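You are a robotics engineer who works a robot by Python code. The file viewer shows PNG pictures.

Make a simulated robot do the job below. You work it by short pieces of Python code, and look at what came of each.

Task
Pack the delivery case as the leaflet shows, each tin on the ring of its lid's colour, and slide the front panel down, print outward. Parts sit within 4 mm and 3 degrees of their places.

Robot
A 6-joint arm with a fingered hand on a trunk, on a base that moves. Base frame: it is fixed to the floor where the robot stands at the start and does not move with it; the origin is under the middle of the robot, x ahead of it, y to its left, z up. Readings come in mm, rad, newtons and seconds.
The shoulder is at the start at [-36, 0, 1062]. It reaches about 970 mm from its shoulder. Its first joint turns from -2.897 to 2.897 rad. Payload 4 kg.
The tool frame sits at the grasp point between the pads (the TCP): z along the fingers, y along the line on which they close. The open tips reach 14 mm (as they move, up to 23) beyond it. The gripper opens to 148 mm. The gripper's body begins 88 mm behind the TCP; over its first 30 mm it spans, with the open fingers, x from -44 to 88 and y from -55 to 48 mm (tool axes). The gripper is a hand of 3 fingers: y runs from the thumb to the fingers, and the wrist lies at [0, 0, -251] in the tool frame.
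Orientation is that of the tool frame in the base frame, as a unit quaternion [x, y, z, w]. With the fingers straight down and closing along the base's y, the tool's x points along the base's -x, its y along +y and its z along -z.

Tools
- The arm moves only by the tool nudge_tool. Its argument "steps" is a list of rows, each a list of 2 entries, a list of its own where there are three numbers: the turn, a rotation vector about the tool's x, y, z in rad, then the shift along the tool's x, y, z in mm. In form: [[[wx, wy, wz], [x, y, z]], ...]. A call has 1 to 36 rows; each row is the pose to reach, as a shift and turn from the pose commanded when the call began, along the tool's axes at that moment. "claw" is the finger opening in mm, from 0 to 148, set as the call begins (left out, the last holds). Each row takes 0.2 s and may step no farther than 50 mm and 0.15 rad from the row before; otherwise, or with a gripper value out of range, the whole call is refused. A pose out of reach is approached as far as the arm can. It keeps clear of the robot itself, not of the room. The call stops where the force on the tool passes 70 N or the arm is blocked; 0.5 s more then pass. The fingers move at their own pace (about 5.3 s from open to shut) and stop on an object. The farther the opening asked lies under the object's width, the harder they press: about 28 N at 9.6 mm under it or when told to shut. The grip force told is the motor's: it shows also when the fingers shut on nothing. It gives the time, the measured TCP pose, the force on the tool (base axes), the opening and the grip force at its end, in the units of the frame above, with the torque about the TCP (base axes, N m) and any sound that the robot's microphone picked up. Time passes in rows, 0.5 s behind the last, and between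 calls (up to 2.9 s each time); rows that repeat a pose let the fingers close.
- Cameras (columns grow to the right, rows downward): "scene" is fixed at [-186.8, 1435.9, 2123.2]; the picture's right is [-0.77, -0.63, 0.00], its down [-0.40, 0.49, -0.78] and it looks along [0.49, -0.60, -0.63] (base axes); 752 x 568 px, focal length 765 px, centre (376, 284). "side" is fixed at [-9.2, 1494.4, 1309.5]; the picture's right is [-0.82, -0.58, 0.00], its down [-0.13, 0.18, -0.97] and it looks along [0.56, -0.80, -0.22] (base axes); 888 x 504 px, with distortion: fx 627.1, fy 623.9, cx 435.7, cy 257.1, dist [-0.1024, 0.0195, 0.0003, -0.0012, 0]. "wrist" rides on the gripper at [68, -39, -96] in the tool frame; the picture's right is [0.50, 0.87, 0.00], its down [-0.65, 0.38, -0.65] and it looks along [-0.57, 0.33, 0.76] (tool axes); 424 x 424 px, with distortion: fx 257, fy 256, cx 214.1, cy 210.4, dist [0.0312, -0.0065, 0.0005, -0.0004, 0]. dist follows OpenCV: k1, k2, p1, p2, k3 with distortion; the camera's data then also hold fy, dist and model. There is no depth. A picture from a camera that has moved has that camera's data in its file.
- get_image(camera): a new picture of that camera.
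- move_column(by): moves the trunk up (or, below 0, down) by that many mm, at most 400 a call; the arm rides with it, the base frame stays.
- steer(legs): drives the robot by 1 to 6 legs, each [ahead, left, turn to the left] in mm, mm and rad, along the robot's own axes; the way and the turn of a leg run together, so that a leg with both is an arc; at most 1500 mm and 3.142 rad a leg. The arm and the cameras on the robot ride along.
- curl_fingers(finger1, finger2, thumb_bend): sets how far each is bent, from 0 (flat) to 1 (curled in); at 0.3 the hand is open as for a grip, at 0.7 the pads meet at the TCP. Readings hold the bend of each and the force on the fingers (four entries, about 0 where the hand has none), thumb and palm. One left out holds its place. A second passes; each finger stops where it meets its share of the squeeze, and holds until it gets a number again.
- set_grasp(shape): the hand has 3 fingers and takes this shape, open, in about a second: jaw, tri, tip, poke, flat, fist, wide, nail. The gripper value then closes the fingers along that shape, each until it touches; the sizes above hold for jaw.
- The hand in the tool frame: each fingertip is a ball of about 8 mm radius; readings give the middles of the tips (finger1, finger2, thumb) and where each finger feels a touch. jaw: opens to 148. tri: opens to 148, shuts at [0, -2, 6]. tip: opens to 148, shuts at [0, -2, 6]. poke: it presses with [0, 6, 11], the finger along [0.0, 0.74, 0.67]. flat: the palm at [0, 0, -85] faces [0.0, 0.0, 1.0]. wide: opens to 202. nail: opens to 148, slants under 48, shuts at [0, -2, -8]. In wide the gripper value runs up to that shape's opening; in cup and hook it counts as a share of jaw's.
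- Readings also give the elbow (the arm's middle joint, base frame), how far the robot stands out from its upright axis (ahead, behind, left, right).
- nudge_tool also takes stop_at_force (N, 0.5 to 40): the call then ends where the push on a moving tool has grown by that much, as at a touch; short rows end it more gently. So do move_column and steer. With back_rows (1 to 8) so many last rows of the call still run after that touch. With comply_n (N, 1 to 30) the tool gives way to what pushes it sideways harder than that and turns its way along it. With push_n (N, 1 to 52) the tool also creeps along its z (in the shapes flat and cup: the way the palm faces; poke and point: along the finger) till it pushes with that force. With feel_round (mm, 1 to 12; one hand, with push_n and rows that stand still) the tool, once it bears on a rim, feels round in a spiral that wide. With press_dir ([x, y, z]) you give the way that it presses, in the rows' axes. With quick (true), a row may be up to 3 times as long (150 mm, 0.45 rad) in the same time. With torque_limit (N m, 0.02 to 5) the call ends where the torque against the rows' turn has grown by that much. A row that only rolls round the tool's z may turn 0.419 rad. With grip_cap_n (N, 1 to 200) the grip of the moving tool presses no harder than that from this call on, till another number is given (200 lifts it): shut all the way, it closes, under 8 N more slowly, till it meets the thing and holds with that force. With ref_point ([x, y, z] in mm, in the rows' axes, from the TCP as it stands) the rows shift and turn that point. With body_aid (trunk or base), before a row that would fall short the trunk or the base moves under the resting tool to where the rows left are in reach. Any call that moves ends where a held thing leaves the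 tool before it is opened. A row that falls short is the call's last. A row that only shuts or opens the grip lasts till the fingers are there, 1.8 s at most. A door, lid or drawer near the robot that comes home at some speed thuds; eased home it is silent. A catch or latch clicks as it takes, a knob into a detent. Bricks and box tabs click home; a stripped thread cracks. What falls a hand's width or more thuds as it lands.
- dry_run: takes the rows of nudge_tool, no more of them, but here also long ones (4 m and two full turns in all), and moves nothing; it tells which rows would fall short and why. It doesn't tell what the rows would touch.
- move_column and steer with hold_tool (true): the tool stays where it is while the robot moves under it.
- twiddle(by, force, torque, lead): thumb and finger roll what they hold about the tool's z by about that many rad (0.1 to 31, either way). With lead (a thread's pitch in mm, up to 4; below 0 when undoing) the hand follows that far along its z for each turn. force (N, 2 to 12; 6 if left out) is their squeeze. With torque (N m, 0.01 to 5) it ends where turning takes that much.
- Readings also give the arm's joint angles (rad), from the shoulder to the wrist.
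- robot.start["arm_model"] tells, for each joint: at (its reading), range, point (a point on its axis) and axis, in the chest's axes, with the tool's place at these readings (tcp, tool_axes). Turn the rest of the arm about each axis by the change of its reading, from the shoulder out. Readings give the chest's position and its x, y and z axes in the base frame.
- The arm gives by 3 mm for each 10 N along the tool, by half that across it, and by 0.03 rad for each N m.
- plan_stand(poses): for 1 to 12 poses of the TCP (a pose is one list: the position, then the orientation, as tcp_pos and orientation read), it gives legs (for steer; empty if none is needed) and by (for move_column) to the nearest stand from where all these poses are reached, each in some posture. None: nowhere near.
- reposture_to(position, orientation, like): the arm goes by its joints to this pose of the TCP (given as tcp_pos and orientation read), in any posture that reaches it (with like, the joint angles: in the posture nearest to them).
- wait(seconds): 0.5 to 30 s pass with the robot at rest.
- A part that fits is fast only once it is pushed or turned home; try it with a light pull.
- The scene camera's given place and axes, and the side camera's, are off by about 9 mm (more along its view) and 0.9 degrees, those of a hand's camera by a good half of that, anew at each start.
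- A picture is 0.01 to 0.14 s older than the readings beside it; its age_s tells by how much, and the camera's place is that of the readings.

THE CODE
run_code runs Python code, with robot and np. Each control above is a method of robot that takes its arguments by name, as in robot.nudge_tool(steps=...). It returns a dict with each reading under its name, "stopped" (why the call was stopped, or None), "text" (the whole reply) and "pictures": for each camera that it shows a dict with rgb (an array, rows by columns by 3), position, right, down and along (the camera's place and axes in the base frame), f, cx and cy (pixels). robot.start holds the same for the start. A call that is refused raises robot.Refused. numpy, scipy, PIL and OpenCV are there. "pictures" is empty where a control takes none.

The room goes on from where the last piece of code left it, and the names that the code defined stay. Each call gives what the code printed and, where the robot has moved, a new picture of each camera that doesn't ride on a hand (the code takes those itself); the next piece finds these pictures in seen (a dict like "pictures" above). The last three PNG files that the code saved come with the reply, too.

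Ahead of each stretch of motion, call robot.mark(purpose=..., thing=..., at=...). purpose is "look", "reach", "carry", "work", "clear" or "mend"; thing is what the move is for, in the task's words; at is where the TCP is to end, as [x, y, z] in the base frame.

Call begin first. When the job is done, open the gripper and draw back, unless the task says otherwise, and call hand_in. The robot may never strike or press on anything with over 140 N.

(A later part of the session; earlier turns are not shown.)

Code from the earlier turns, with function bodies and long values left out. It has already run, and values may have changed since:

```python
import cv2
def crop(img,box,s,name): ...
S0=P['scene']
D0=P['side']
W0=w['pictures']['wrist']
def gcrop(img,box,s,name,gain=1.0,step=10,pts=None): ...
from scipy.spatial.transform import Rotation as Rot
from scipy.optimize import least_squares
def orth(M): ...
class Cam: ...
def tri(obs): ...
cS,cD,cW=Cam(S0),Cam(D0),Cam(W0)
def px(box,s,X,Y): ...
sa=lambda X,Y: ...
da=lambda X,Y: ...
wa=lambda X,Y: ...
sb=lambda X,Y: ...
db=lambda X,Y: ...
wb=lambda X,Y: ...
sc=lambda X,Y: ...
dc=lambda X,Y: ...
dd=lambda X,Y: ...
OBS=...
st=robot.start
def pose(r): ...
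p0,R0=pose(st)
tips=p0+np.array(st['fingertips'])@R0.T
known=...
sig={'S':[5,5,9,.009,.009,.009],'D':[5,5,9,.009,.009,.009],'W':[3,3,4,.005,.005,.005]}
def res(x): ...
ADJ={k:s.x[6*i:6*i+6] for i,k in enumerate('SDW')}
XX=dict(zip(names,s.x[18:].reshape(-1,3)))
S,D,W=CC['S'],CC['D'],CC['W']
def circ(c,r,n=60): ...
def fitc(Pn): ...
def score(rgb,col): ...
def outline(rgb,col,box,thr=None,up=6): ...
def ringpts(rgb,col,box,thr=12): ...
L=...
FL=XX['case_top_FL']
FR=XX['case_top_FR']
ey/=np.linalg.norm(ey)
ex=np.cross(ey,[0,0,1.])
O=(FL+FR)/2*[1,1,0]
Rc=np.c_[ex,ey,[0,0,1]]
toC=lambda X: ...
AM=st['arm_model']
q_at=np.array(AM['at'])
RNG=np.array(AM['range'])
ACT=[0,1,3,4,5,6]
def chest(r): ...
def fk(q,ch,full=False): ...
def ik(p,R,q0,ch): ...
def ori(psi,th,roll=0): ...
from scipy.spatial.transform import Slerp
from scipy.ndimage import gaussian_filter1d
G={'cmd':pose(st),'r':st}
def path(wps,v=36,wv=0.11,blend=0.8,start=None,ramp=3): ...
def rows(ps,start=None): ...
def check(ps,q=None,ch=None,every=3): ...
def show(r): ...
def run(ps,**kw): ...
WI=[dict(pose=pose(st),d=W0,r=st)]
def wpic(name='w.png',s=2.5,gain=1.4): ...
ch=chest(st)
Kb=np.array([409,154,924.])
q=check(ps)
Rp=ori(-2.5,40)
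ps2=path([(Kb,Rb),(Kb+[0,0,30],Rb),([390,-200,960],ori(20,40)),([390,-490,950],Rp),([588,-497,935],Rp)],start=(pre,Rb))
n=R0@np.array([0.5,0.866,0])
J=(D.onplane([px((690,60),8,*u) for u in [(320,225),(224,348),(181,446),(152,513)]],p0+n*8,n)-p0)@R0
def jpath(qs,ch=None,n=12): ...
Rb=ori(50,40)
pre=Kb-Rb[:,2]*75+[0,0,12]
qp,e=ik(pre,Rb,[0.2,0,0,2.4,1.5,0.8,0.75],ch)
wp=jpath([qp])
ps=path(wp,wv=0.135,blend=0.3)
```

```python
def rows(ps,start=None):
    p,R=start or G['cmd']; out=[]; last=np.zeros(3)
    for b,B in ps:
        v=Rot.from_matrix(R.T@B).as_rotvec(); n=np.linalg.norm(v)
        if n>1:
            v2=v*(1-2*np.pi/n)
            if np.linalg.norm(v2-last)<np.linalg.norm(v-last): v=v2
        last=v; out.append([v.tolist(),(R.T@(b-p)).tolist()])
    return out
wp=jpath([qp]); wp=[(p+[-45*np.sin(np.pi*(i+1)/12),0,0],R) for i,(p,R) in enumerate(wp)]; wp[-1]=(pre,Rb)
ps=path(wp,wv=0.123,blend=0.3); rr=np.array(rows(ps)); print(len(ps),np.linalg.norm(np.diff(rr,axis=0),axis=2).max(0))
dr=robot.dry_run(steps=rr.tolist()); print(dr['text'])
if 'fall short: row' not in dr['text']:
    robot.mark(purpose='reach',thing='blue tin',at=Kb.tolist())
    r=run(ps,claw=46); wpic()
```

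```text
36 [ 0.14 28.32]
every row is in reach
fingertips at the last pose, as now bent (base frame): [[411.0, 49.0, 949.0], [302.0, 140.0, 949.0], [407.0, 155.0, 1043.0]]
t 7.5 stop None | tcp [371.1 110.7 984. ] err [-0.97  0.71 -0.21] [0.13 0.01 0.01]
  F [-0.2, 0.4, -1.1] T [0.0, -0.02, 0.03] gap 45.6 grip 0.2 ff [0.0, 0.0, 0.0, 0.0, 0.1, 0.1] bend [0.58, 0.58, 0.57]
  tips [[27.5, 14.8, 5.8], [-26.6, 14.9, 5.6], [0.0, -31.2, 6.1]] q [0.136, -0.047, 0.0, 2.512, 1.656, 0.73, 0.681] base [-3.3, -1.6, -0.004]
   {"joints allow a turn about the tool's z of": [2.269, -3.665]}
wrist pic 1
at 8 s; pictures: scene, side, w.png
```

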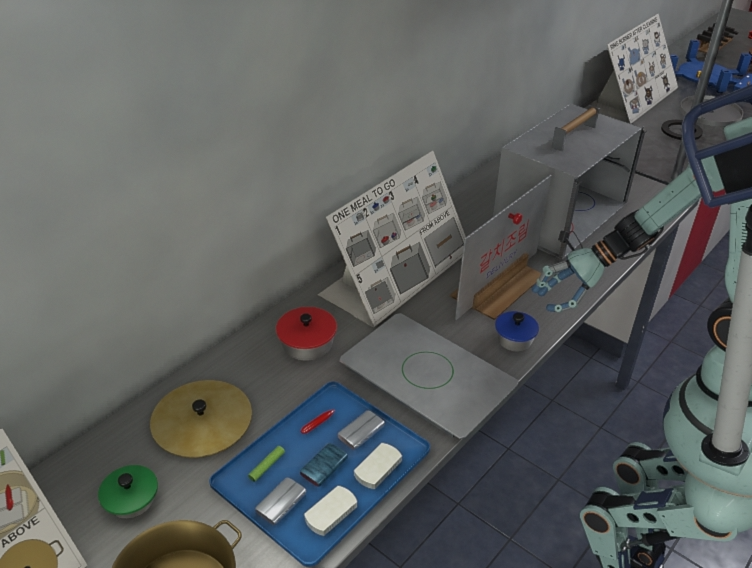

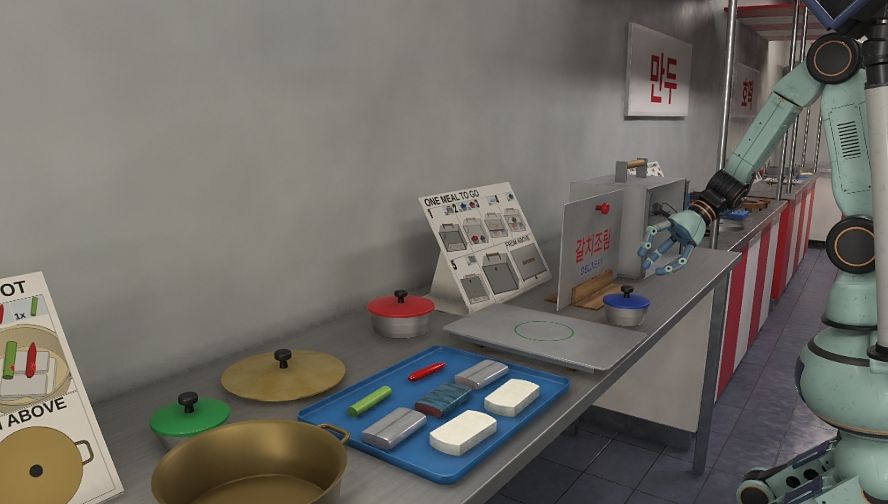

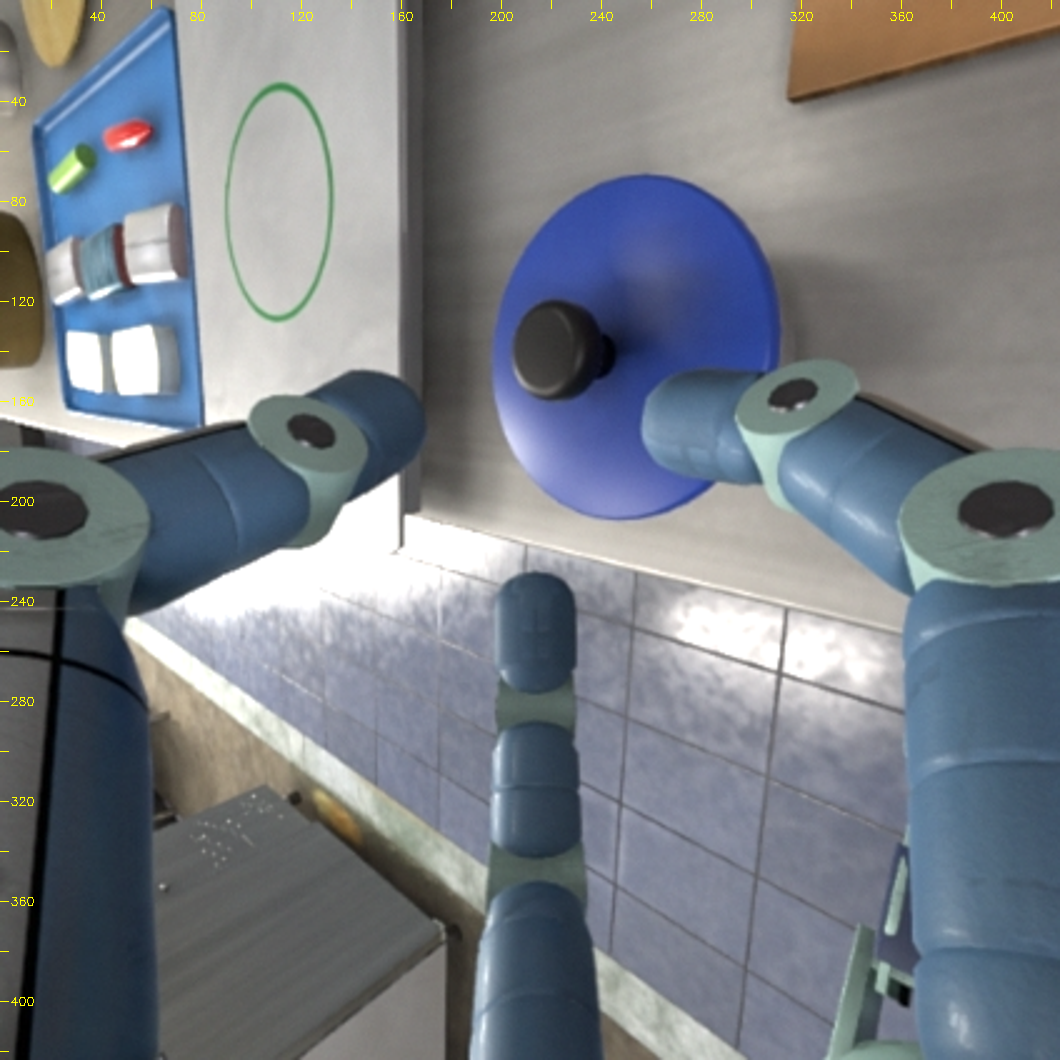

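```python
S1=seen['scene'];D1=seen['side'];W1=WI[1]['d']
p1,R1=pose(G['r']); tips1=p1+np.array(G['r']['fingertips'])@R1.T
gcrop(S1['rgb'],(490,200,660,360),6,'a.png',1.5,pts=S.proj(tips1))
gcrop(D1['rgb'],(595,160,765,330),6,'b.png',1.5,pts=D.proj(tips1))
Wc1=Cam(W1).adj(ADJ['W'])
gcrop(W1['rgb'],(80,20,330,280),4,'c.png',1.3,pts=np.r_[Wc1.proj(tips1),Wc1.proj([XX['blue_knob'],XX['stand_FL'],XX['ring_g'],XX['shelf_c']])])
```

```text
at 8 s; pictures: a.png, b.png, c.png
```

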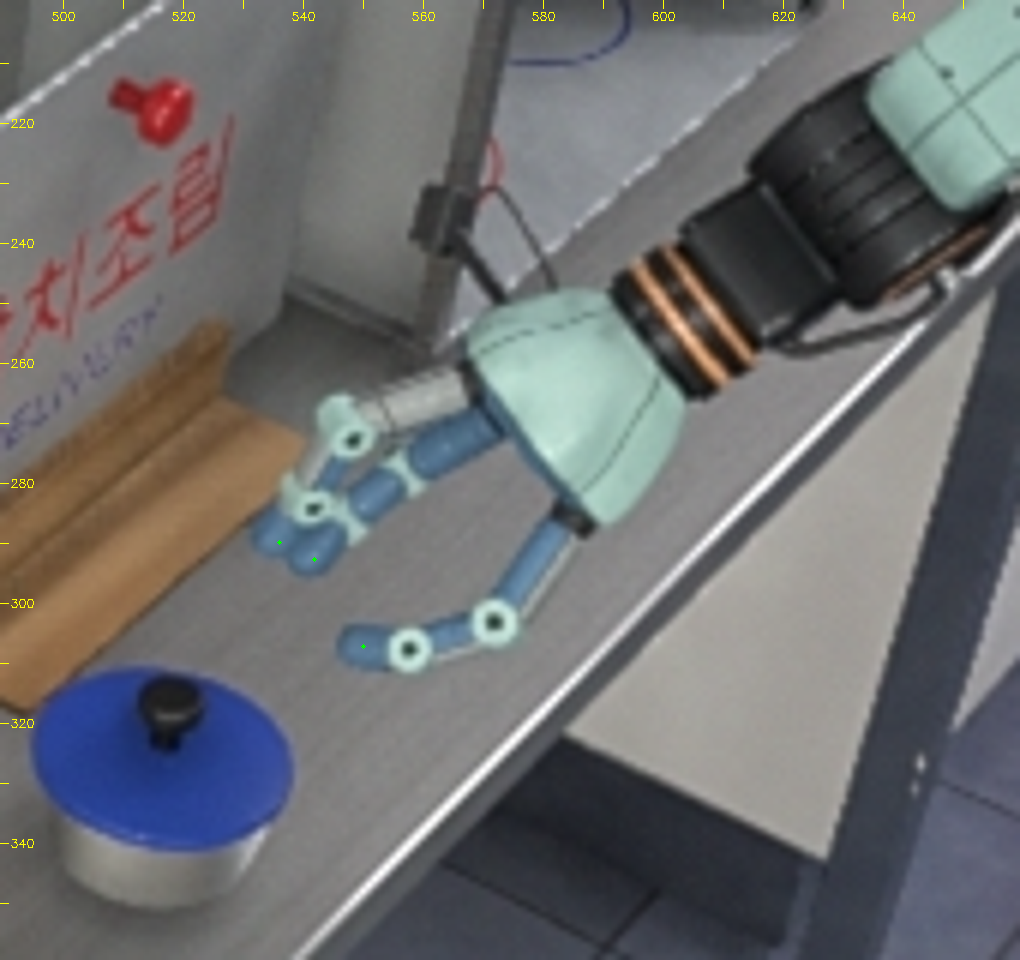

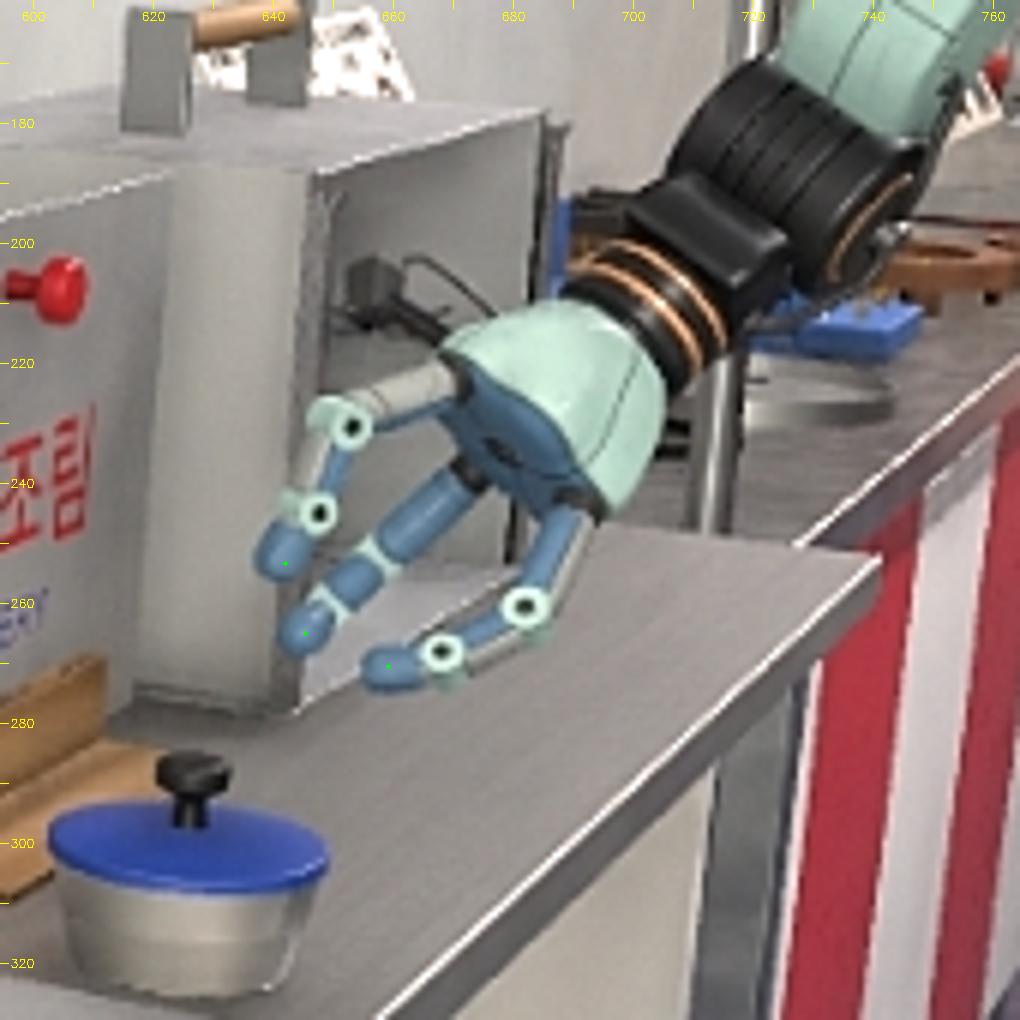

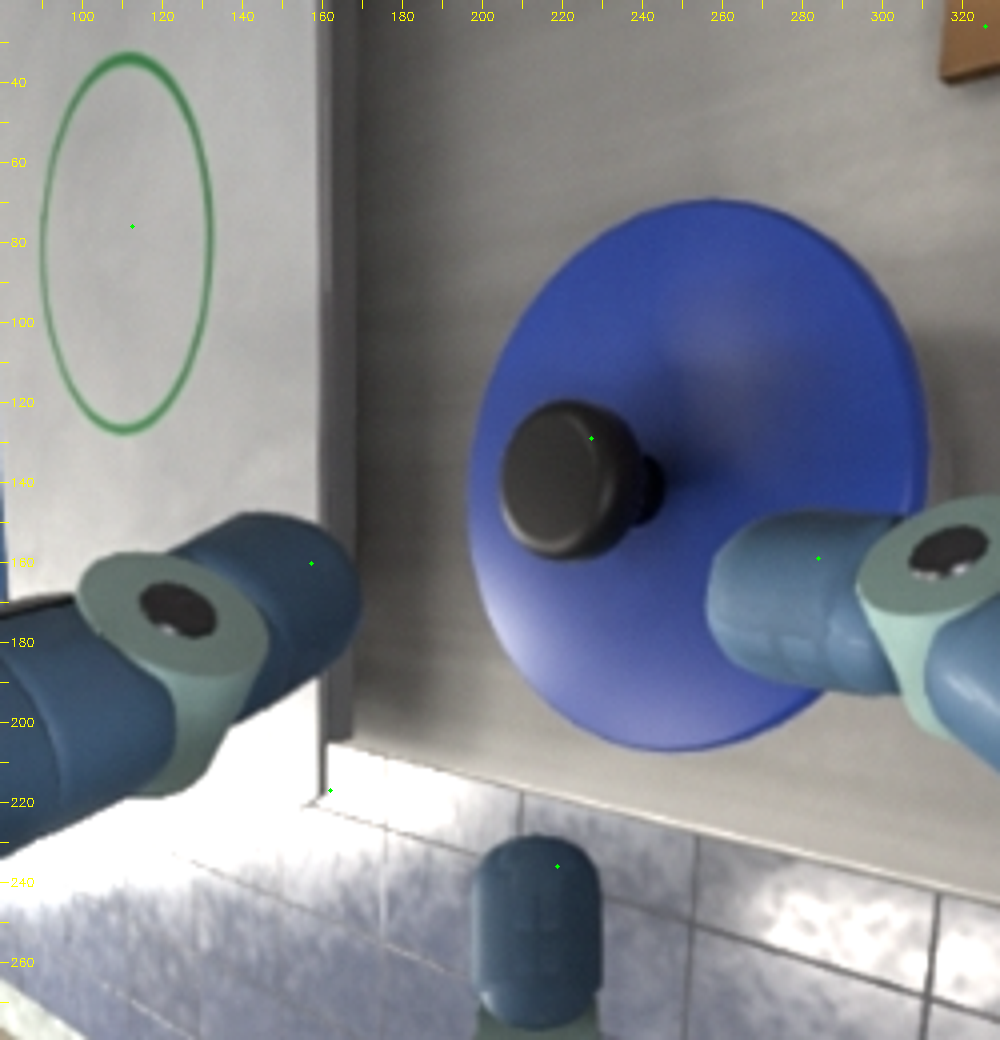

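```python
we=lambda X,Y:px((80,20),4,X,Y); wf=lambda X,Y:px((0,0),2.5,X,Y)
PT={k:{('W0' if c=='W' else c):u for c,u in o.items()} for k,o in OBS.items() if k not in('ring_g','leaf_BL','gold_knob')}
PT['stand_FL']['W1']=we(940,77)
PT['blue_knob']={'S':px((490,200),6,171,703),'D':px((595,160),6,194,774),'W0':wb(797,296),'W1':we(571,481)}
PT['shelf_c']['W1']=we(321,808)
KN=list(known)+[('S',tips1[2],px((490,200),6,274,536)),('S',tips1[0],px((490,200),6,311,555)),('S',tips1[1],px((490,200),6,358,646)),
 ('D',tips1[2],px((595,160),6,279,557)),('D',tips1[0],px((595,160),6,304,633)),('D',tips1[1],px((595,160),6,386,669))]
SPH=[('W1',tips1[1],[we(472,900),we(480,862),we(505,841),we(537,835),we(570,842),we(594,863),we(601,900)]),
('W1',tips1[0],[we(790,513),we(750,521),we(718,552),we(708,600),we(716,645),we(745,675)]),
('W1',tips1[2],[we(255,513),we(300,520),we(342,552),we(361,600),we(350,645),we(322,680)]),
('W0',tips[1],[wb(10,652),wb(35,622),wb(72,608),wb(110,620),wb(136,652)]),
('W0',tips[2],[wa(50,170),wa(110,192),wa(160,240),wa(183,295),wa(168,345)]),
('W0',tips[0],[wf(1040,207),wf(995,224),wf(968,252),wf(958,282),wf(970,315)])]
def sub(a,n=40): a=np.array(a); return a[np.random.RandomState(0).permutation(len(a))[:n]]
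def ringc(rgb,col,box,thr=10,n=36,mask=None):
    p,w_=ringpts(rgb,col,box,thr)
    if mask is not None: m=mask(p); p=p[m]; w_=w_[m]
    (cx,cy),(a,b),ang=cv2.fitEllipse(p.astype(np.float32)); an=np.radians(ang); M=np.array([[np.cos(an),np.sin(an)],[-np.sin(an),np.cos(an)]])
    u=(p-[cx,cy])@M.T/[a/2,b/2]; t=np.arctan2(u[:,1],u[:,0]); rr=np.linalg.norm(u,axis=1); out=[]
    for i in range(n):
        m=(((t+np.pi)/(2*np.pi)*n).astype(int)==i)&(abs(rr-1)<0.15)
        if m.sum()>1: out.append(np.average(p[m],axis=0,weights=w_[m]-thr*0.8))
    return np.array(out)
CIR={'ring_g':dict(x=[496,397,880,57],obs={'S':ringc(S0['rgb'],'g',(398,346,458,392),6),'D':ringc(D0['rgb'],'g',(508,316,580,345),6),'W1':ringc(W1['rgb'],'g',(86,28,138,132),8),'W0':ringc(W0['rgb'],'g',(360,240,407,272),6)}),
'ring_r':dict(x=[594,-328,857,73],obs={'W0':ringc(W0['rgb'],'r',(108,142,182,205))}),
'ring_b':dict(x=[588,-497,857,53],obs={'W0':ringc(W0['rgb'],'b',(40,112,104,168),mask=lambda p:p[:,0]+0.45*p[:,1]>98)}),
'lid_b':dict(x=[409,154,899,52],obs={'S':sub(L['blue'][0][1],24),'W0':sub(L['blue'][2][1],24),'W1':np.array([we(*u) for u in [(468,490),(480,390),(530,290),(620,218),(715,199),(820,228),(895,310),(928,420),(750,735),(660,751),(570,720),(500,640)]])})}
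def basecams():
    B={'S':cS,'D':cD}
    for i,w_ in enumerate(WI): B['W%d'%i]=Cam(w_['d'])
    return B
def cons(X,Cc):
    z=lambda k:X[k][2]
    return np.r_[np.array([z('case_top_FL')-z('case_top_BL'),z('case_top_FL')-z('case_top_FR'),z('panel_TL')-z('panel_TR'),z('leaf_TL')-z('leaf_TR'),z('stand_FR')-z('stand_FL'),Cc['ring_r'][2]-z('case_floor_FR'),Cc['ring_b'][2]-z('case_floor_FR')]+[Cc['ring_g'][2]-z('shelf_'+a) for a in 'abcd'])/0.4,(X['case_top_FR']-X['case_floor_FR'])[:2]/3]
def BA(verbose=True):
    global ADJ,XX,CX,CM,S,D
    B=basecams(); nw=len(WI); pn=list(PT); cn=list(CIR)
    X0=np.array([tri([(B[c].adj(ADJ[c[0]]),np.array(u)) for c,u in PT[k].items()])[0] for k in pn])
    def unpack(x):
        A={k:x[6*i:6*i+6] for i,k in enumerate('SDW')}; o=18; E=x[o:o+6*nw].reshape(-1,6); o+=6*nw
        X=dict(zip(pn,x[o:o+3*len(pn)].reshape(-1,3))); o+=3*len(pn); Cc=dict(zip(cn,x[o:o+4*len(cn)].reshape(-1,4)))
        cm={k:B[k].adj(A[k[0]]+(E[int(k[1:])] if k[0]=='W' else 0)) for k in B}
        return A,E,X,Cc,cm,x[-1]
    def res(x,rep=False):
        A,E,X,Cc,cm,rb=unpack(x); r=[A[k]/sig[k] for k in 'SDW']+[(E/[.3,.3,.3,.0012,.0012,.0012]).ravel(),[(rb-9)/1]]
        for k in pn:
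            for c,u in PT[k].items(): r.append((cm[c].proj(X[k])-u)/0.5)
            if rep: print(k,X[k],{c:round(float(np.linalg.norm(cm[c].proj(X[k])-u)),1) for c,u in PT[k].items()})
        for c,Xk,u in KN: r.append((cm[c].proj(Xk)-u)/0.6)
        for c,Xk,us in SPH:
            v=Xk-cm[c].p; d=np.linalg.norm(np.cross(cm[c].ray(us),v),axis=1); r.append((d-rb)/0.7)
            if rep: print('sph',c,d-rb)
        for k in cn:
            for c,us in CIR[k]['obs'].items():
                Q=cm[c].onz(us,Cc[k][2]); v=Q[:,:2]-Cc[k][:2]; n=np.linalg.norm(v,axis=1)[:,None]; v=v/n
                Q2=np.c_[Cc[k][:2]+v*Cc[k][3],Q[:,2]]; a=cm[c].proj(Q2); t=cm[c].proj(Q2+np.c_[-v[:,1],v[:,0],0*n]*.1)-a; t/=np.linalg.norm(t,axis=1)[:,None]
                e=(us-a)[:,0]*t[:,1]-(us-a)[:,1]*t[:,0]; r.append(e/(1.2 if k[:3]=='lid' else 0.7))
                if rep: print(k,Cc[k],c,round(float(np.sqrt((e**2).mean())),2))
        r.append(cons(X,Cc)); return np.concatenate(r)
    x0=np.r_[ADJ['S'],ADJ['D'],ADJ['W'],np.zeros(6*nw),X0.ravel(),np.ravel([CIR[k]['x'] for k in cn]),9.]
    s=least_squares(res,x0,loss='soft_l1',f_scale=1.5,x_scale='jac',max_nfev=25)
    ADJ,E,XX,CX,CM,rb=unpack(s.x); S,D=CM['S'],CM['D']
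    for k in cn: CIR[k]['x']=CX[k]
    if verbose: res(s.x,True)
    print('cost',s.cost,'rb',rb); print(s.x[:18].reshape(3,6)*[1,1,1,57.3,57.3,57.3]); print(E*[1,1,1,57.3,57.3,57.3])
BA()
for nm,a,b in [('th j1',(353,440),(352,427)),('th j2',(313,508),(319,513)),('f2 j1',(494,622),(525,606)),('f2 j2',(409,649),(441,651)),('cam',(443,218),(375,290))]:
    X,e=tri([(S,np.array(px((490,200),6,*a))),(D,np.array(px((595,160),6,*b)))]); print(nm,(X-p1)@R1,e)
```

```text
case_top_FL [ 485.95 -214.11 1108.04] {'S': 0.7, 'D': 0.2, 'W0': 0.5}
case_top_BL [ 714.23 -222.6  1108.14] {'S': 0.5, 'D': 0.2, 'W0': 0.2}
case_top_FR [ 470.61 -579.26 1108.17] {'S': 0.6, 'D': 0.2}
case_floor_FR [ 466.19 -577.48  857.46] {'S': 0.4, 'D': 0.5, 'W0': 0.4}
panel_TL [ 551.48  192.34 1107.49] {'S': 0.3, 'D': 0.3, 'W0': 0.6}
panel_TR [ 541.87 -184.74 1107.36] {'S': 0.1, 'D': 0.6, 'W0': 0.4}
panel_BL [557.17 188.06 852.91] {'S': 0.1, 'D': 0.1}
panel_knob [ 523.45    4.35 1077.34] {'S': 0.0, 'D': 0.2, 'W0': 0.1}
stand_FR [ 477.94 -113.79  854.46] {'S': 0.3, 'W0': 0.2}
stand_FL [484.78 125.94 854.54] {'S': 0.3, 'D': 0.8, 'W0': 0.7, 'W1': 0.3}
blue_knob [406.04 156.36 925.01] {'S': 0.3, 'D': 0.1, 'W0': 0.8, 'W1': 0.1}
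red_knob [786.03 488.7  932.92] {'S': 0.3, 'D': 0.4, 'W0': 0.3}
green_knob [ 746.34 1032.8   913.78] {'S': 0.1, 'D': 0.1}
leaf_TL [ 847.61  342.34 1114.15] {'S': 0.2, 'D': 0.2, 'W0': 0.2}
leaf_TR [ 842.12  -79.04 1114.17] {'S': 0.2, 'D': 0.4, 'W0': 0.4}
shelf_a [670.24 504.4  880.03] {'S': 0.4, 'D': 0.4, 'W0': 0.9}
shelf_b [664.59 283.22 880.2 ] {'S': 0.9, 'D': 0.8}
shelf_c [314.58 292.63 879.7 ] {'S': 0.8, 'D': 0.7, 'W1': 0.7}
shelf_d [320.14 517.22 880.18] {'S': 0.2, 'D': 0.3}
sph W1 [-0.    0.   -0.43 -0.73 -0.23  0.33  0.31]
sph W1 [-0.38 -0.04 -0.04 -0.26  0.6   1.11]
sph W1 [ 0.63 -0.2  -0.8  -0.71 -0.36  0.79]
sph W0 [-0.6  -0.91 -0.32  0.34  1.15]
sph W0 [ 0.31  0.24 -0.05  0.05 -0.05]
sph W0 [ 0.57  0.54  0.21 -0.2  -0.79]
ring_g [492.96 398.87 880.23  57.45] S 0.1
ring_g [492.96 398.87 880.23  57.45] D 0.17
ring_g [492.96 398.87 880.23  57.45] W1 0.1
ring_g [492.96 398.87 880.23  57.45] W0 0.21
ring_r [ 589.57 -326.09  857.46   72.84] W0 0.06
ring_b [ 584.36 -496.    857.46   53.89] W0 0.14
lid_b [406.41 157.27 897.42  52.62] S 0.39
lid_b [406.41 157.27 897.42  52.62] W0 0.45
lid_b [406.41 157.27 897.42  52.62] W1 1.04
cost 61.40337038726562 rb 8.637898778041647
[[-1.84 -6.73 -2.75 -0.18  0.44 -0.58]
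 [ 0.08 -1.36  1.77 -0.33  0.14 -0.12]
 [-0.37 -1.73  7.27  0.31  0.1   0.2 ]]
[[-0.53  0.87  0.16 -0.07 -0.02 -0.05]
 [ 0.52 -1.08 -0.13  0.1   0.02  0.06]]
th j1 [ -8.14 -58.09 -42.28] [0.06 0.05]
th j2 [ -7.67 -40.51 -13.38] [0.01 0.01]
f2 j1 [-52.51  20.42 -41.58] [0. 0.]
f2 j2 [-42.99  16.13  -9.07] [0.03 0.03]
cam [  75.64  -45.68 -114.2 ] [0.26 0.25]
at 8 s; pictures: none, as the robot has not moved
```

```python
def tin(c,zrim,r,n=48):
    x,y=c[:2]
    return np.r_[circ([x,y,zrim-1.5],r,n),circ([x,y,zrim+1.5],r,n),circ([x,y,zrim+7],6,12),circ([x,y,zrim+22.5],13,20),circ([x,y,zrim+30],13,20)]
m=tin([406.2,156.8],897.4,52)
gcrop(W1['rgb'],(185,60,320,215),7,'a.png',1.5,pts=CM['W1'].proj(m))
gcrop(D1['rgb'],(595,275,660,330),15,'b.png',1.5,pts=D.proj(np.r_[m,circ([406.2,156.8,850],40,30)]))
gcrop(S1['rgb'],(488,305,548,358),15,'c.png',1.5,pts=S.proj(np.r_[m,circ([406.2,156.8,850],40,30)]))
```

```text
at 8 s; pictures: a.png, b.png, c.png
```

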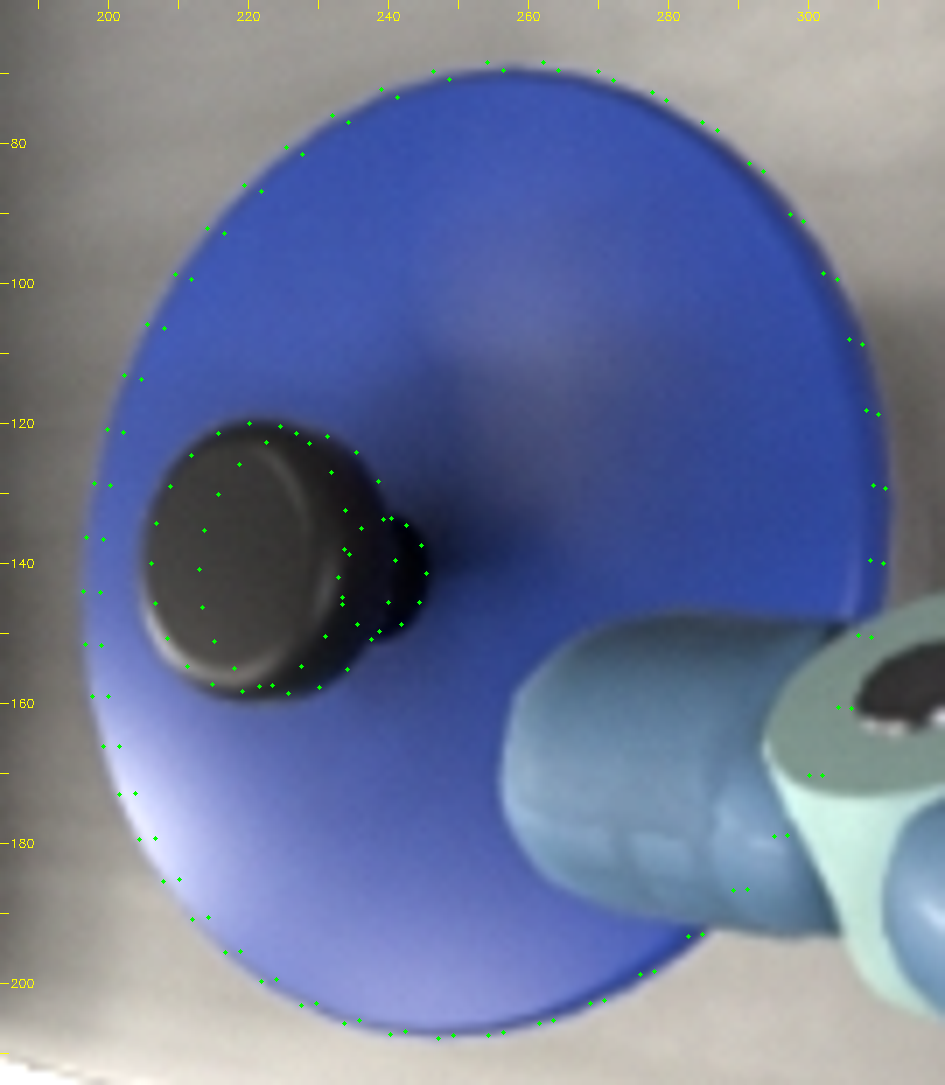

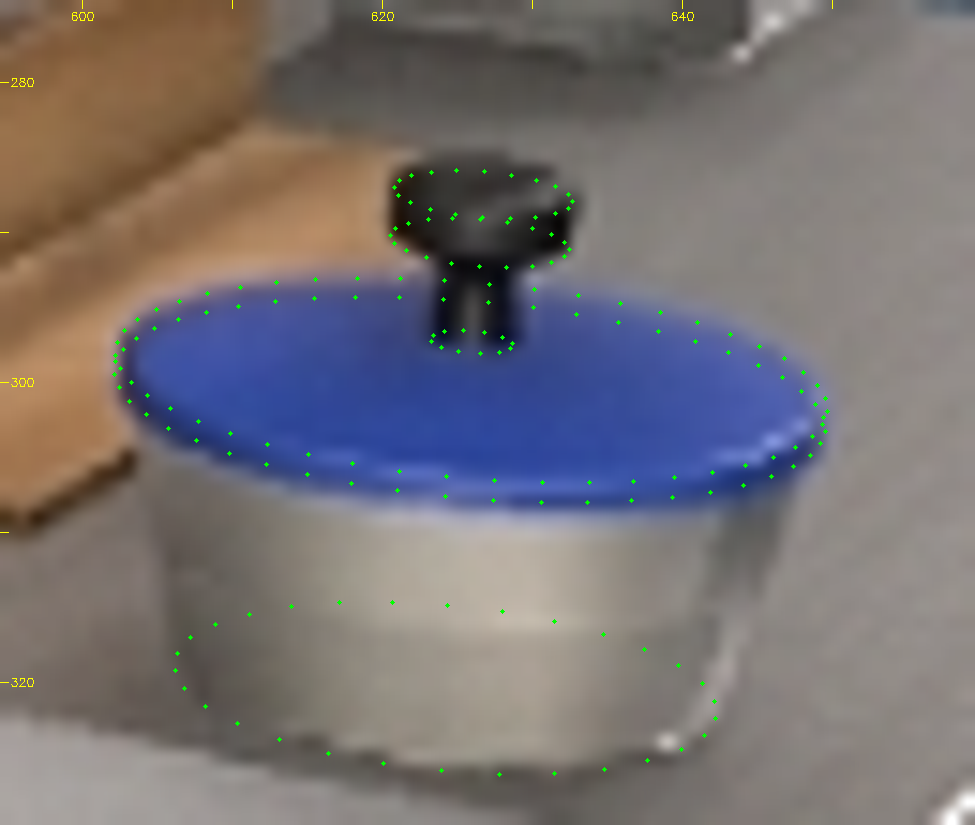

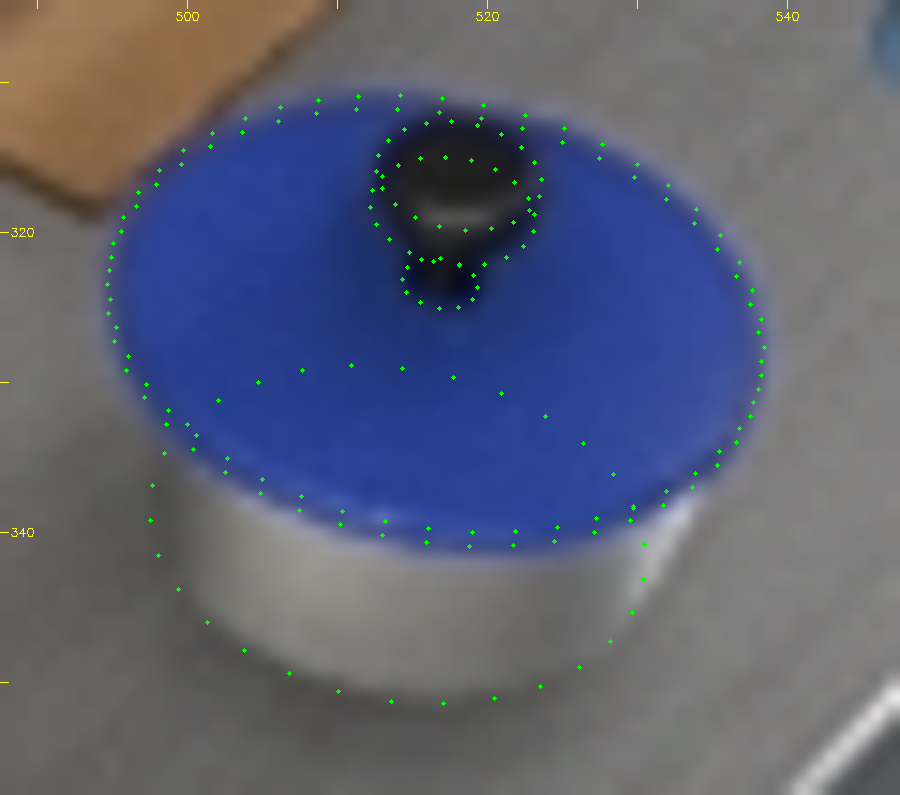

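```python
Kb=np.array([406.2,156.8,924.]); 
def fwd(psi): return np.array([np.cos(np.radians(psi)),np.sin(np.radians(psi)),0])
UP=np.array([0,0,1.])
gb=Kb+5.5*fwd(50)+3.8*UP+[0.5,-0.3,0]
robot.mark(purpose='reach',thing='blue tin',at=gb.tolist())
r=run(path([(gb,Rb)],v=18)); wpic()
```

```text
t 9.4 stop None | tcp [409.2 160.5 929. ] err [-1.04 -0.21  1.2 ] [ 0.12 -0.03  0.11]
  F [-0.4, 0.5, 1.8] T [-0.03, 0.03, 0.01] gap 45.7 grip 0.1 ff [0.7, 0.8, 0.0, 0.0, 0.0, 0.0] bend [0.58, 0.58, 0.57]
  tips [[27.5, 14.8, 5.8], [-26.6, 14.9, 5.6], [0.0, -31.2, 6.1]] q [-0.044, 0.18, 0.0, 2.429, 2.0, 0.667, 0.422] base [-3.3, -1.6, -0.004]
   {'touch': [[24.5, 19.5, 15.1], [-24.1, 19.4, 15.0], None], "joints allow a turn about the tool's z of": [2.443, -3.316]}
wrist pic 2
at 9 s; pictures: scene, side, w.png
```

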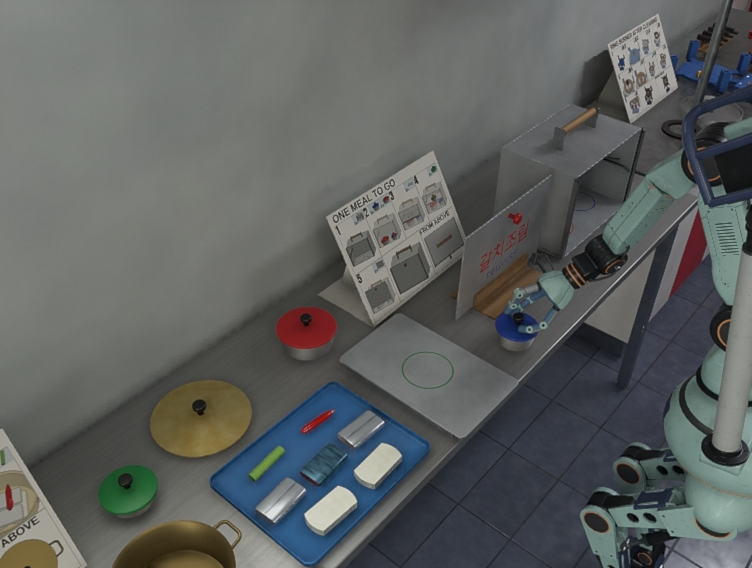

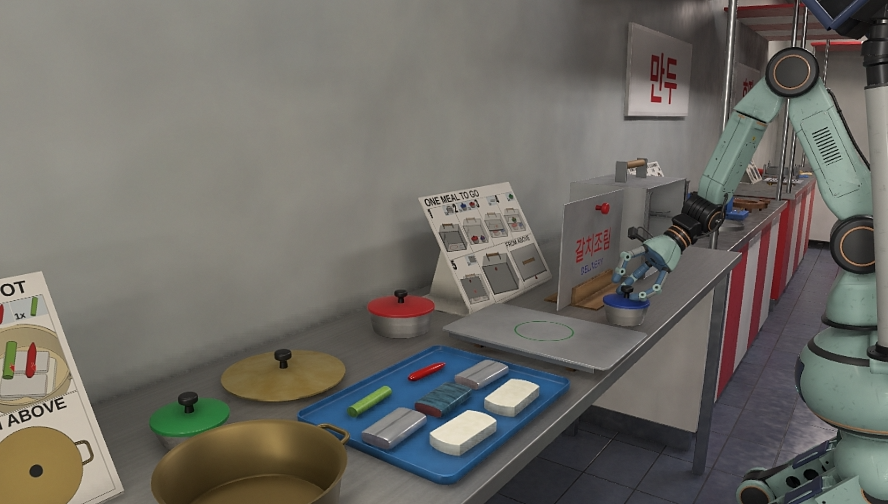

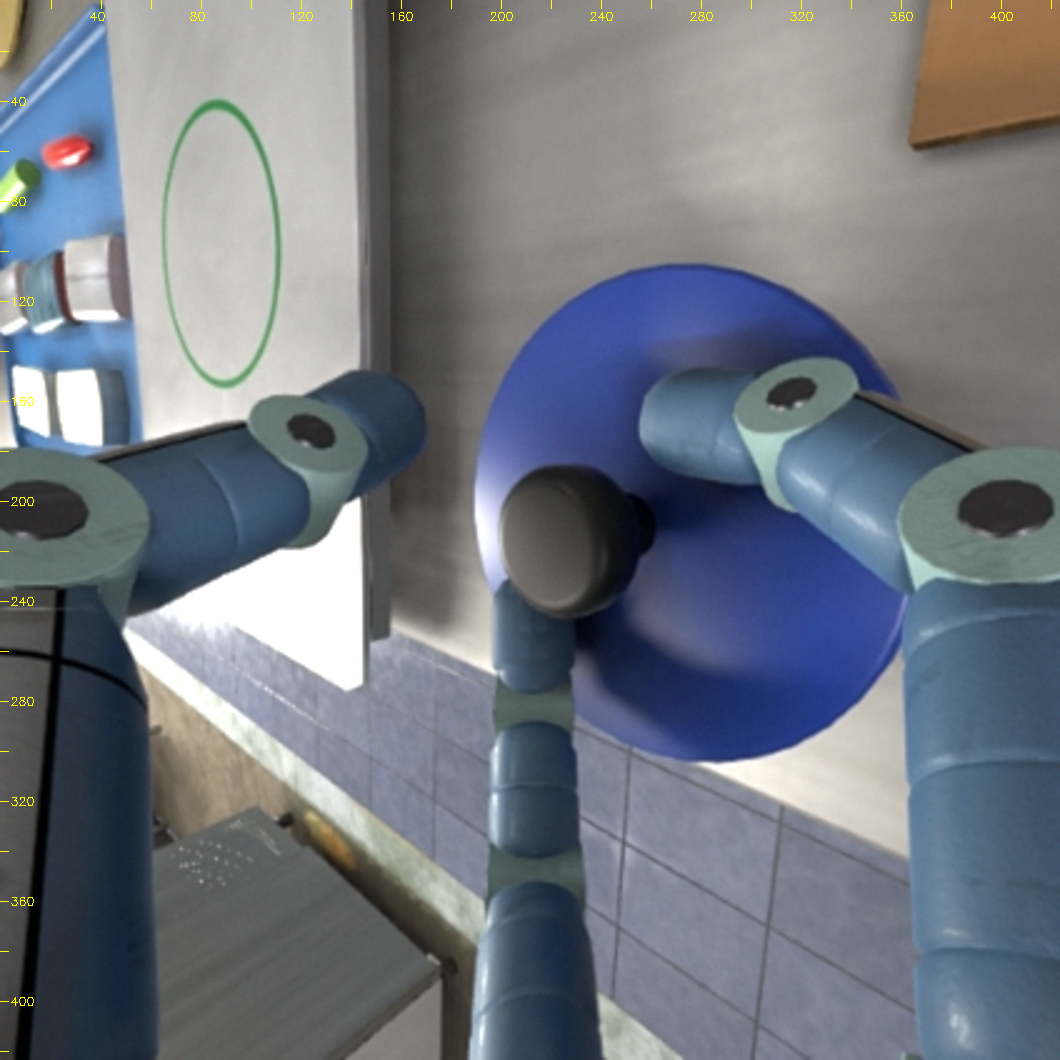

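```python
c=G['cmd']
r=run([(c[0]+[0,0,0.5],c[1])]*3+[(c[0]+[0,0,0],c[1])]*7,claw=0); wpic()
gcrop(r['pictures']['side']['rgb'] if 'side' in r['pictures'] else robot.get_image(camera='side')['pictures']['side']['rgb'],(590,230,690,335),9,'a.png',1.5,pts=D.proj(m))
```

```text
t: 11.6
tcp_pos: [409.2, 160.4, 928.7]
orientation: [0.851, -0.309, 0.144, -0.398]
wrist_force: [0.4, 0.7, 0.6]
wrist_torque: [-0.01, -0.04, -0.01]
finger_gap: 7.8
finger_force: 0.1
shape: jaw
bend: [0.7, 0.7, 0.7]
finger forces: [0.0, 0.0, 0.0, 0.0, 0.0, 0.0]
fingertips: [[9.3, 4.8, 3.8], [-8.8, 5.2, 3.2], [-0.2, -6.0, 4.2]]
joint angles: [-0.042, 0.182, 0.0, 2.429, 2.004, 0.668, 0.421]
elbow: [131.7, 3.8, 1402.3]
joints allow a turn about the tool's z of: [2.443, -3.316]
trunk travel left (down, up): [-214.0, 103.0]
robot x, y, heading: [-3.3, -1.6, -0.004]
stands out: [446.0, 306.0, 357.0, 260.0]
chest position: [-65.4, -0.6, 1067.1]
chest axes: [[0.9848, 0.0, -0.1735], [0.0, 1.0, 0.0], [0.1735, 0.0, 0.9848]]
stopped in row 1: the held thing left the tool; the commanded pose is now the measured one
t 11.6 stop stopped in row 1: the held thing left the tool; the commanded pose is now the measured one | tcp [409.2 160.4 928.7] err [0. 0. 0.] [0. 0. 0.]
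  F [0.4, 0.7, 0.6] T [-0.01, -0.04, -0.01] gap 7.8 grip 0.1 ff [0.0, 0.0, 0.0, 0.0, 0.0, 0.0] bend [0.7, 0.7, 0.7]
  tips [[9.3, 4.8, 3.8], [-8.8, 5.2, 3.2], [-0.2, -6.0, 4.2]] q [-0.042, 0.182, 0.0, 2.429, 2.004, 0.668, 0.421] base [-3.3, -1.6, -0.004]
   {"joints allow a turn about the tool's z of": [2.443, -3.316], 'stopped in row 1': 'the held thing left the tool; the commanded pose is now the measured one'}
wrist pic 3
at 12 s; pictures: scene, side, w.png, a.png
```

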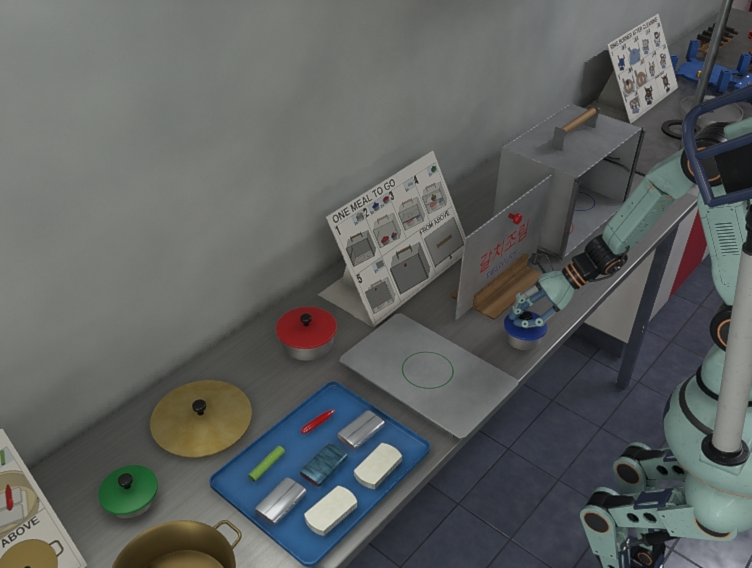

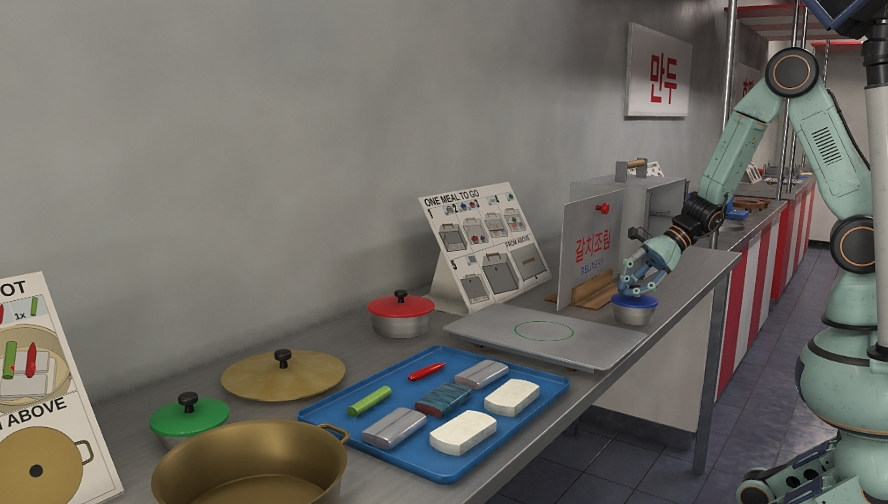

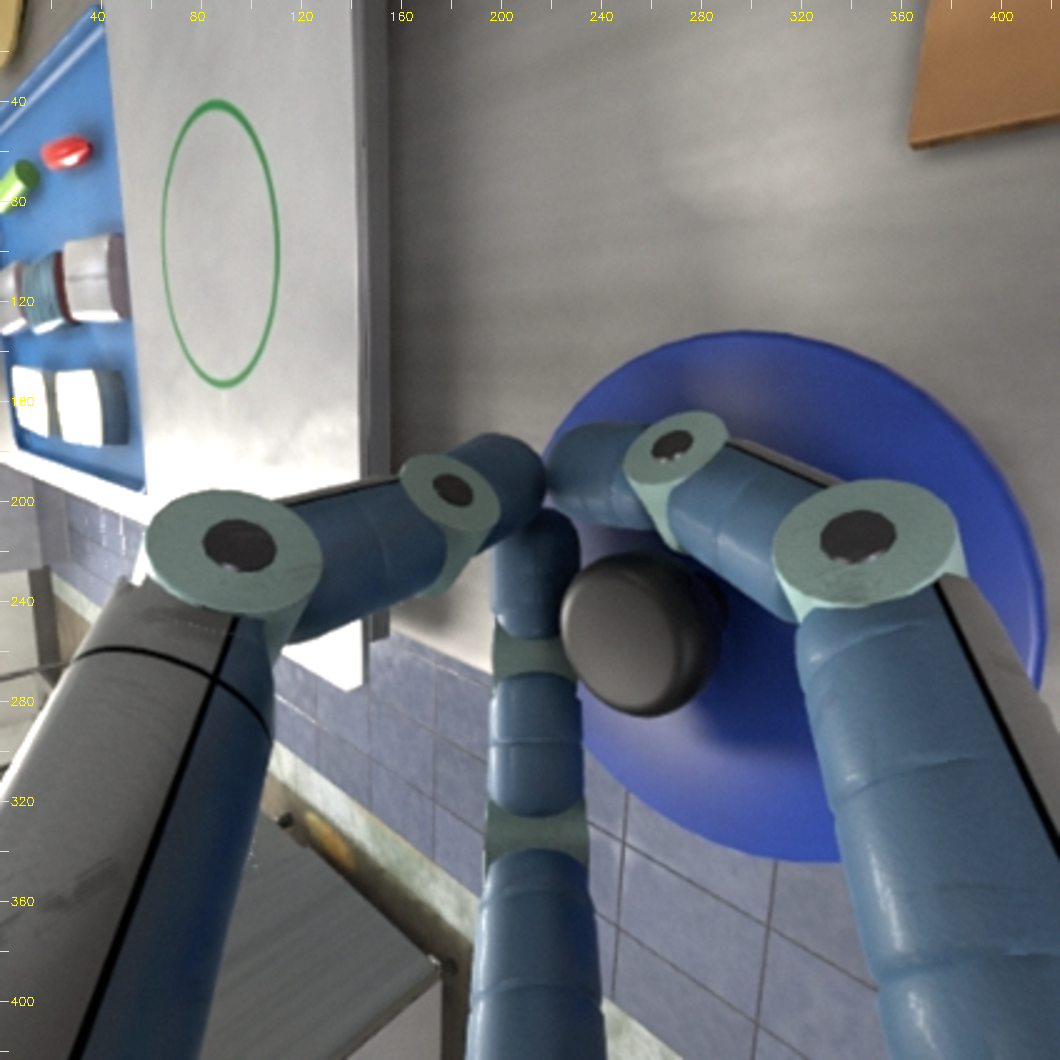

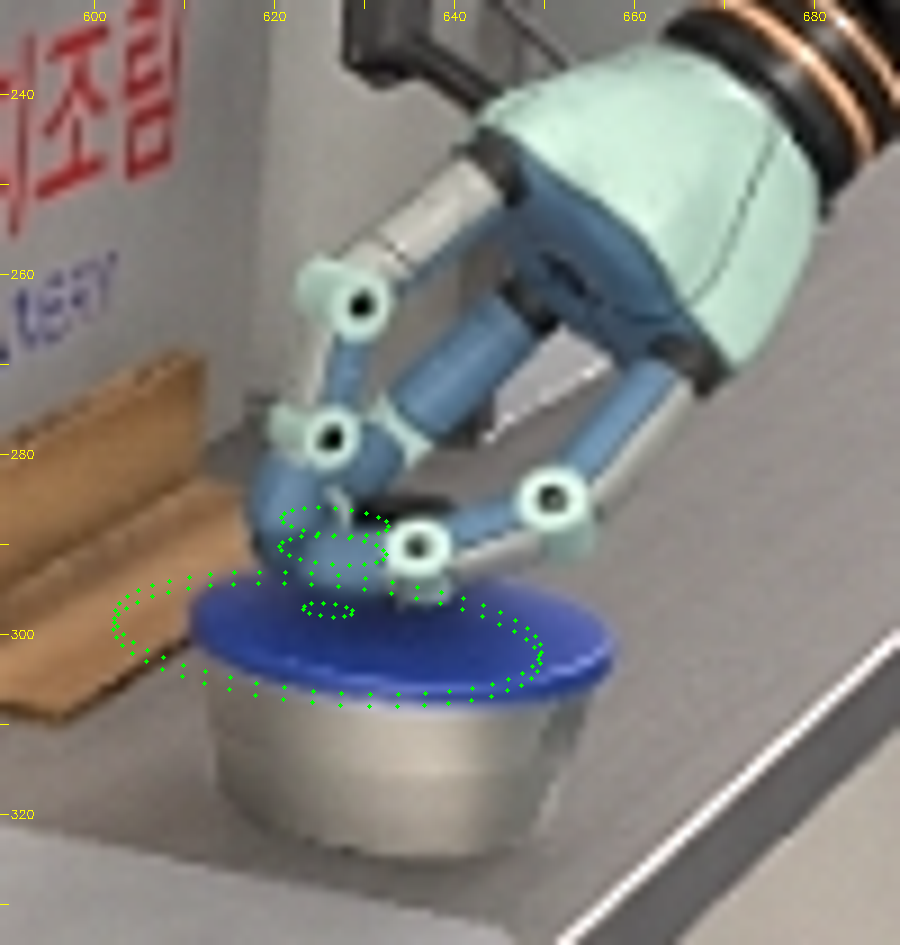

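```python
def wcam(i): return Cam(WI[i]['d']).adj(ADJ['W'])
def hullres(cam,model,us):
    h=cv2.convexHull(cam.proj(model).astype(np.float32))
    return np.array([cv2.pointPolygonTest(h,(float(u[0]),float(u[1])),True) for u in us])
def knobm(c): return np.r_[circ(c+[0,0,-3.8],13.6,40),circ(c+[0,0,3.8],13.6,40)]
def lidm(c,r): return np.r_[circ(c+[0,0,-28.1],r,80),circ(c+[0,0,-25.1],r,80)]
def fittin(cam,lid,knob,r,c0,fixz=True):
    def f(x):
        c=np.r_[x[:2],c0[2]] if fixz else x
        return np.r_[hullres(cam,lidm(c,r),lid),hullres(cam,knobm(c),knob) if len(knob) else []]
    s=least_squares(f,np.array(c0[:2] if fixz else c0,float),diff_step=2e-4); return s.x,np.sqrt(np.mean(s.fun**2))
lid3=[wf(*u) for u in [(600,396),(670,346),(745,330),(850,351),(950,422),(1020,520),(1046,630),(810,861),(720,845),(640,800),(590,745)]]
kn3=[wf(*u) for u in [(560,622),(580,570),(632,552),(690,580),(700,690),(648,717),(590,690)]]
for fz in (True,False): print(fittin(wcam(3),lid3,kn3,52,[392,140,924],fz))
lid2=[wf(*u) for u in [(475,495),(500,385),(570,305),(690,263),(800,292),(870,355),(880,660),(800,737),(705,762),(620,738)]]
kn2=[wf(*u) for u in [(499,535),(515,485),(565,465),(615,480),(615,598),(566,617),(520,592)]]
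for fz in (True,False): print(fittin(wcam(2),lid2,kn2,52,[406,156,924],fz))
p3,R3=pose(G['r']); dz=lambda X,Y:px((590,230),9,X,Y)
n=R3@np.array([0.5,0.866,0]); J=(D.onplane([dz(690,365),dz(553,498),dz(417,547)],p3-n*8,n)-p3)@R3
print('f2',np.c_[J[:,:2]@[-.866,.5],J[:,2]])
n=R3[:,0]; J=(D.onplane([dz(361,305),dz(333,438)],p3-n*8,n)-p3)@R3; print('th',J)
```

```text
(array([391.07, 140.42]), np.float64(1.6218395174981695))
(array([390.99, 140.51, 923.56]), np.float64(1.591315953084822))
(array([404.98, 157.21]), np.float64(1.0957836634938778))
(array([404.91, 157.4 , 923.46]), np.float64(1.035186067768428))
f2 [[ 42.22 -86.3 ]
 [ 42.9  -38.48]
 [ 27.66  -7.63]]
th [[ -8.   -41.88 -37.82]
 [ -8.   -19.48 -12.48]]
at 12 s; pictures: none, as the robot has not moved
```

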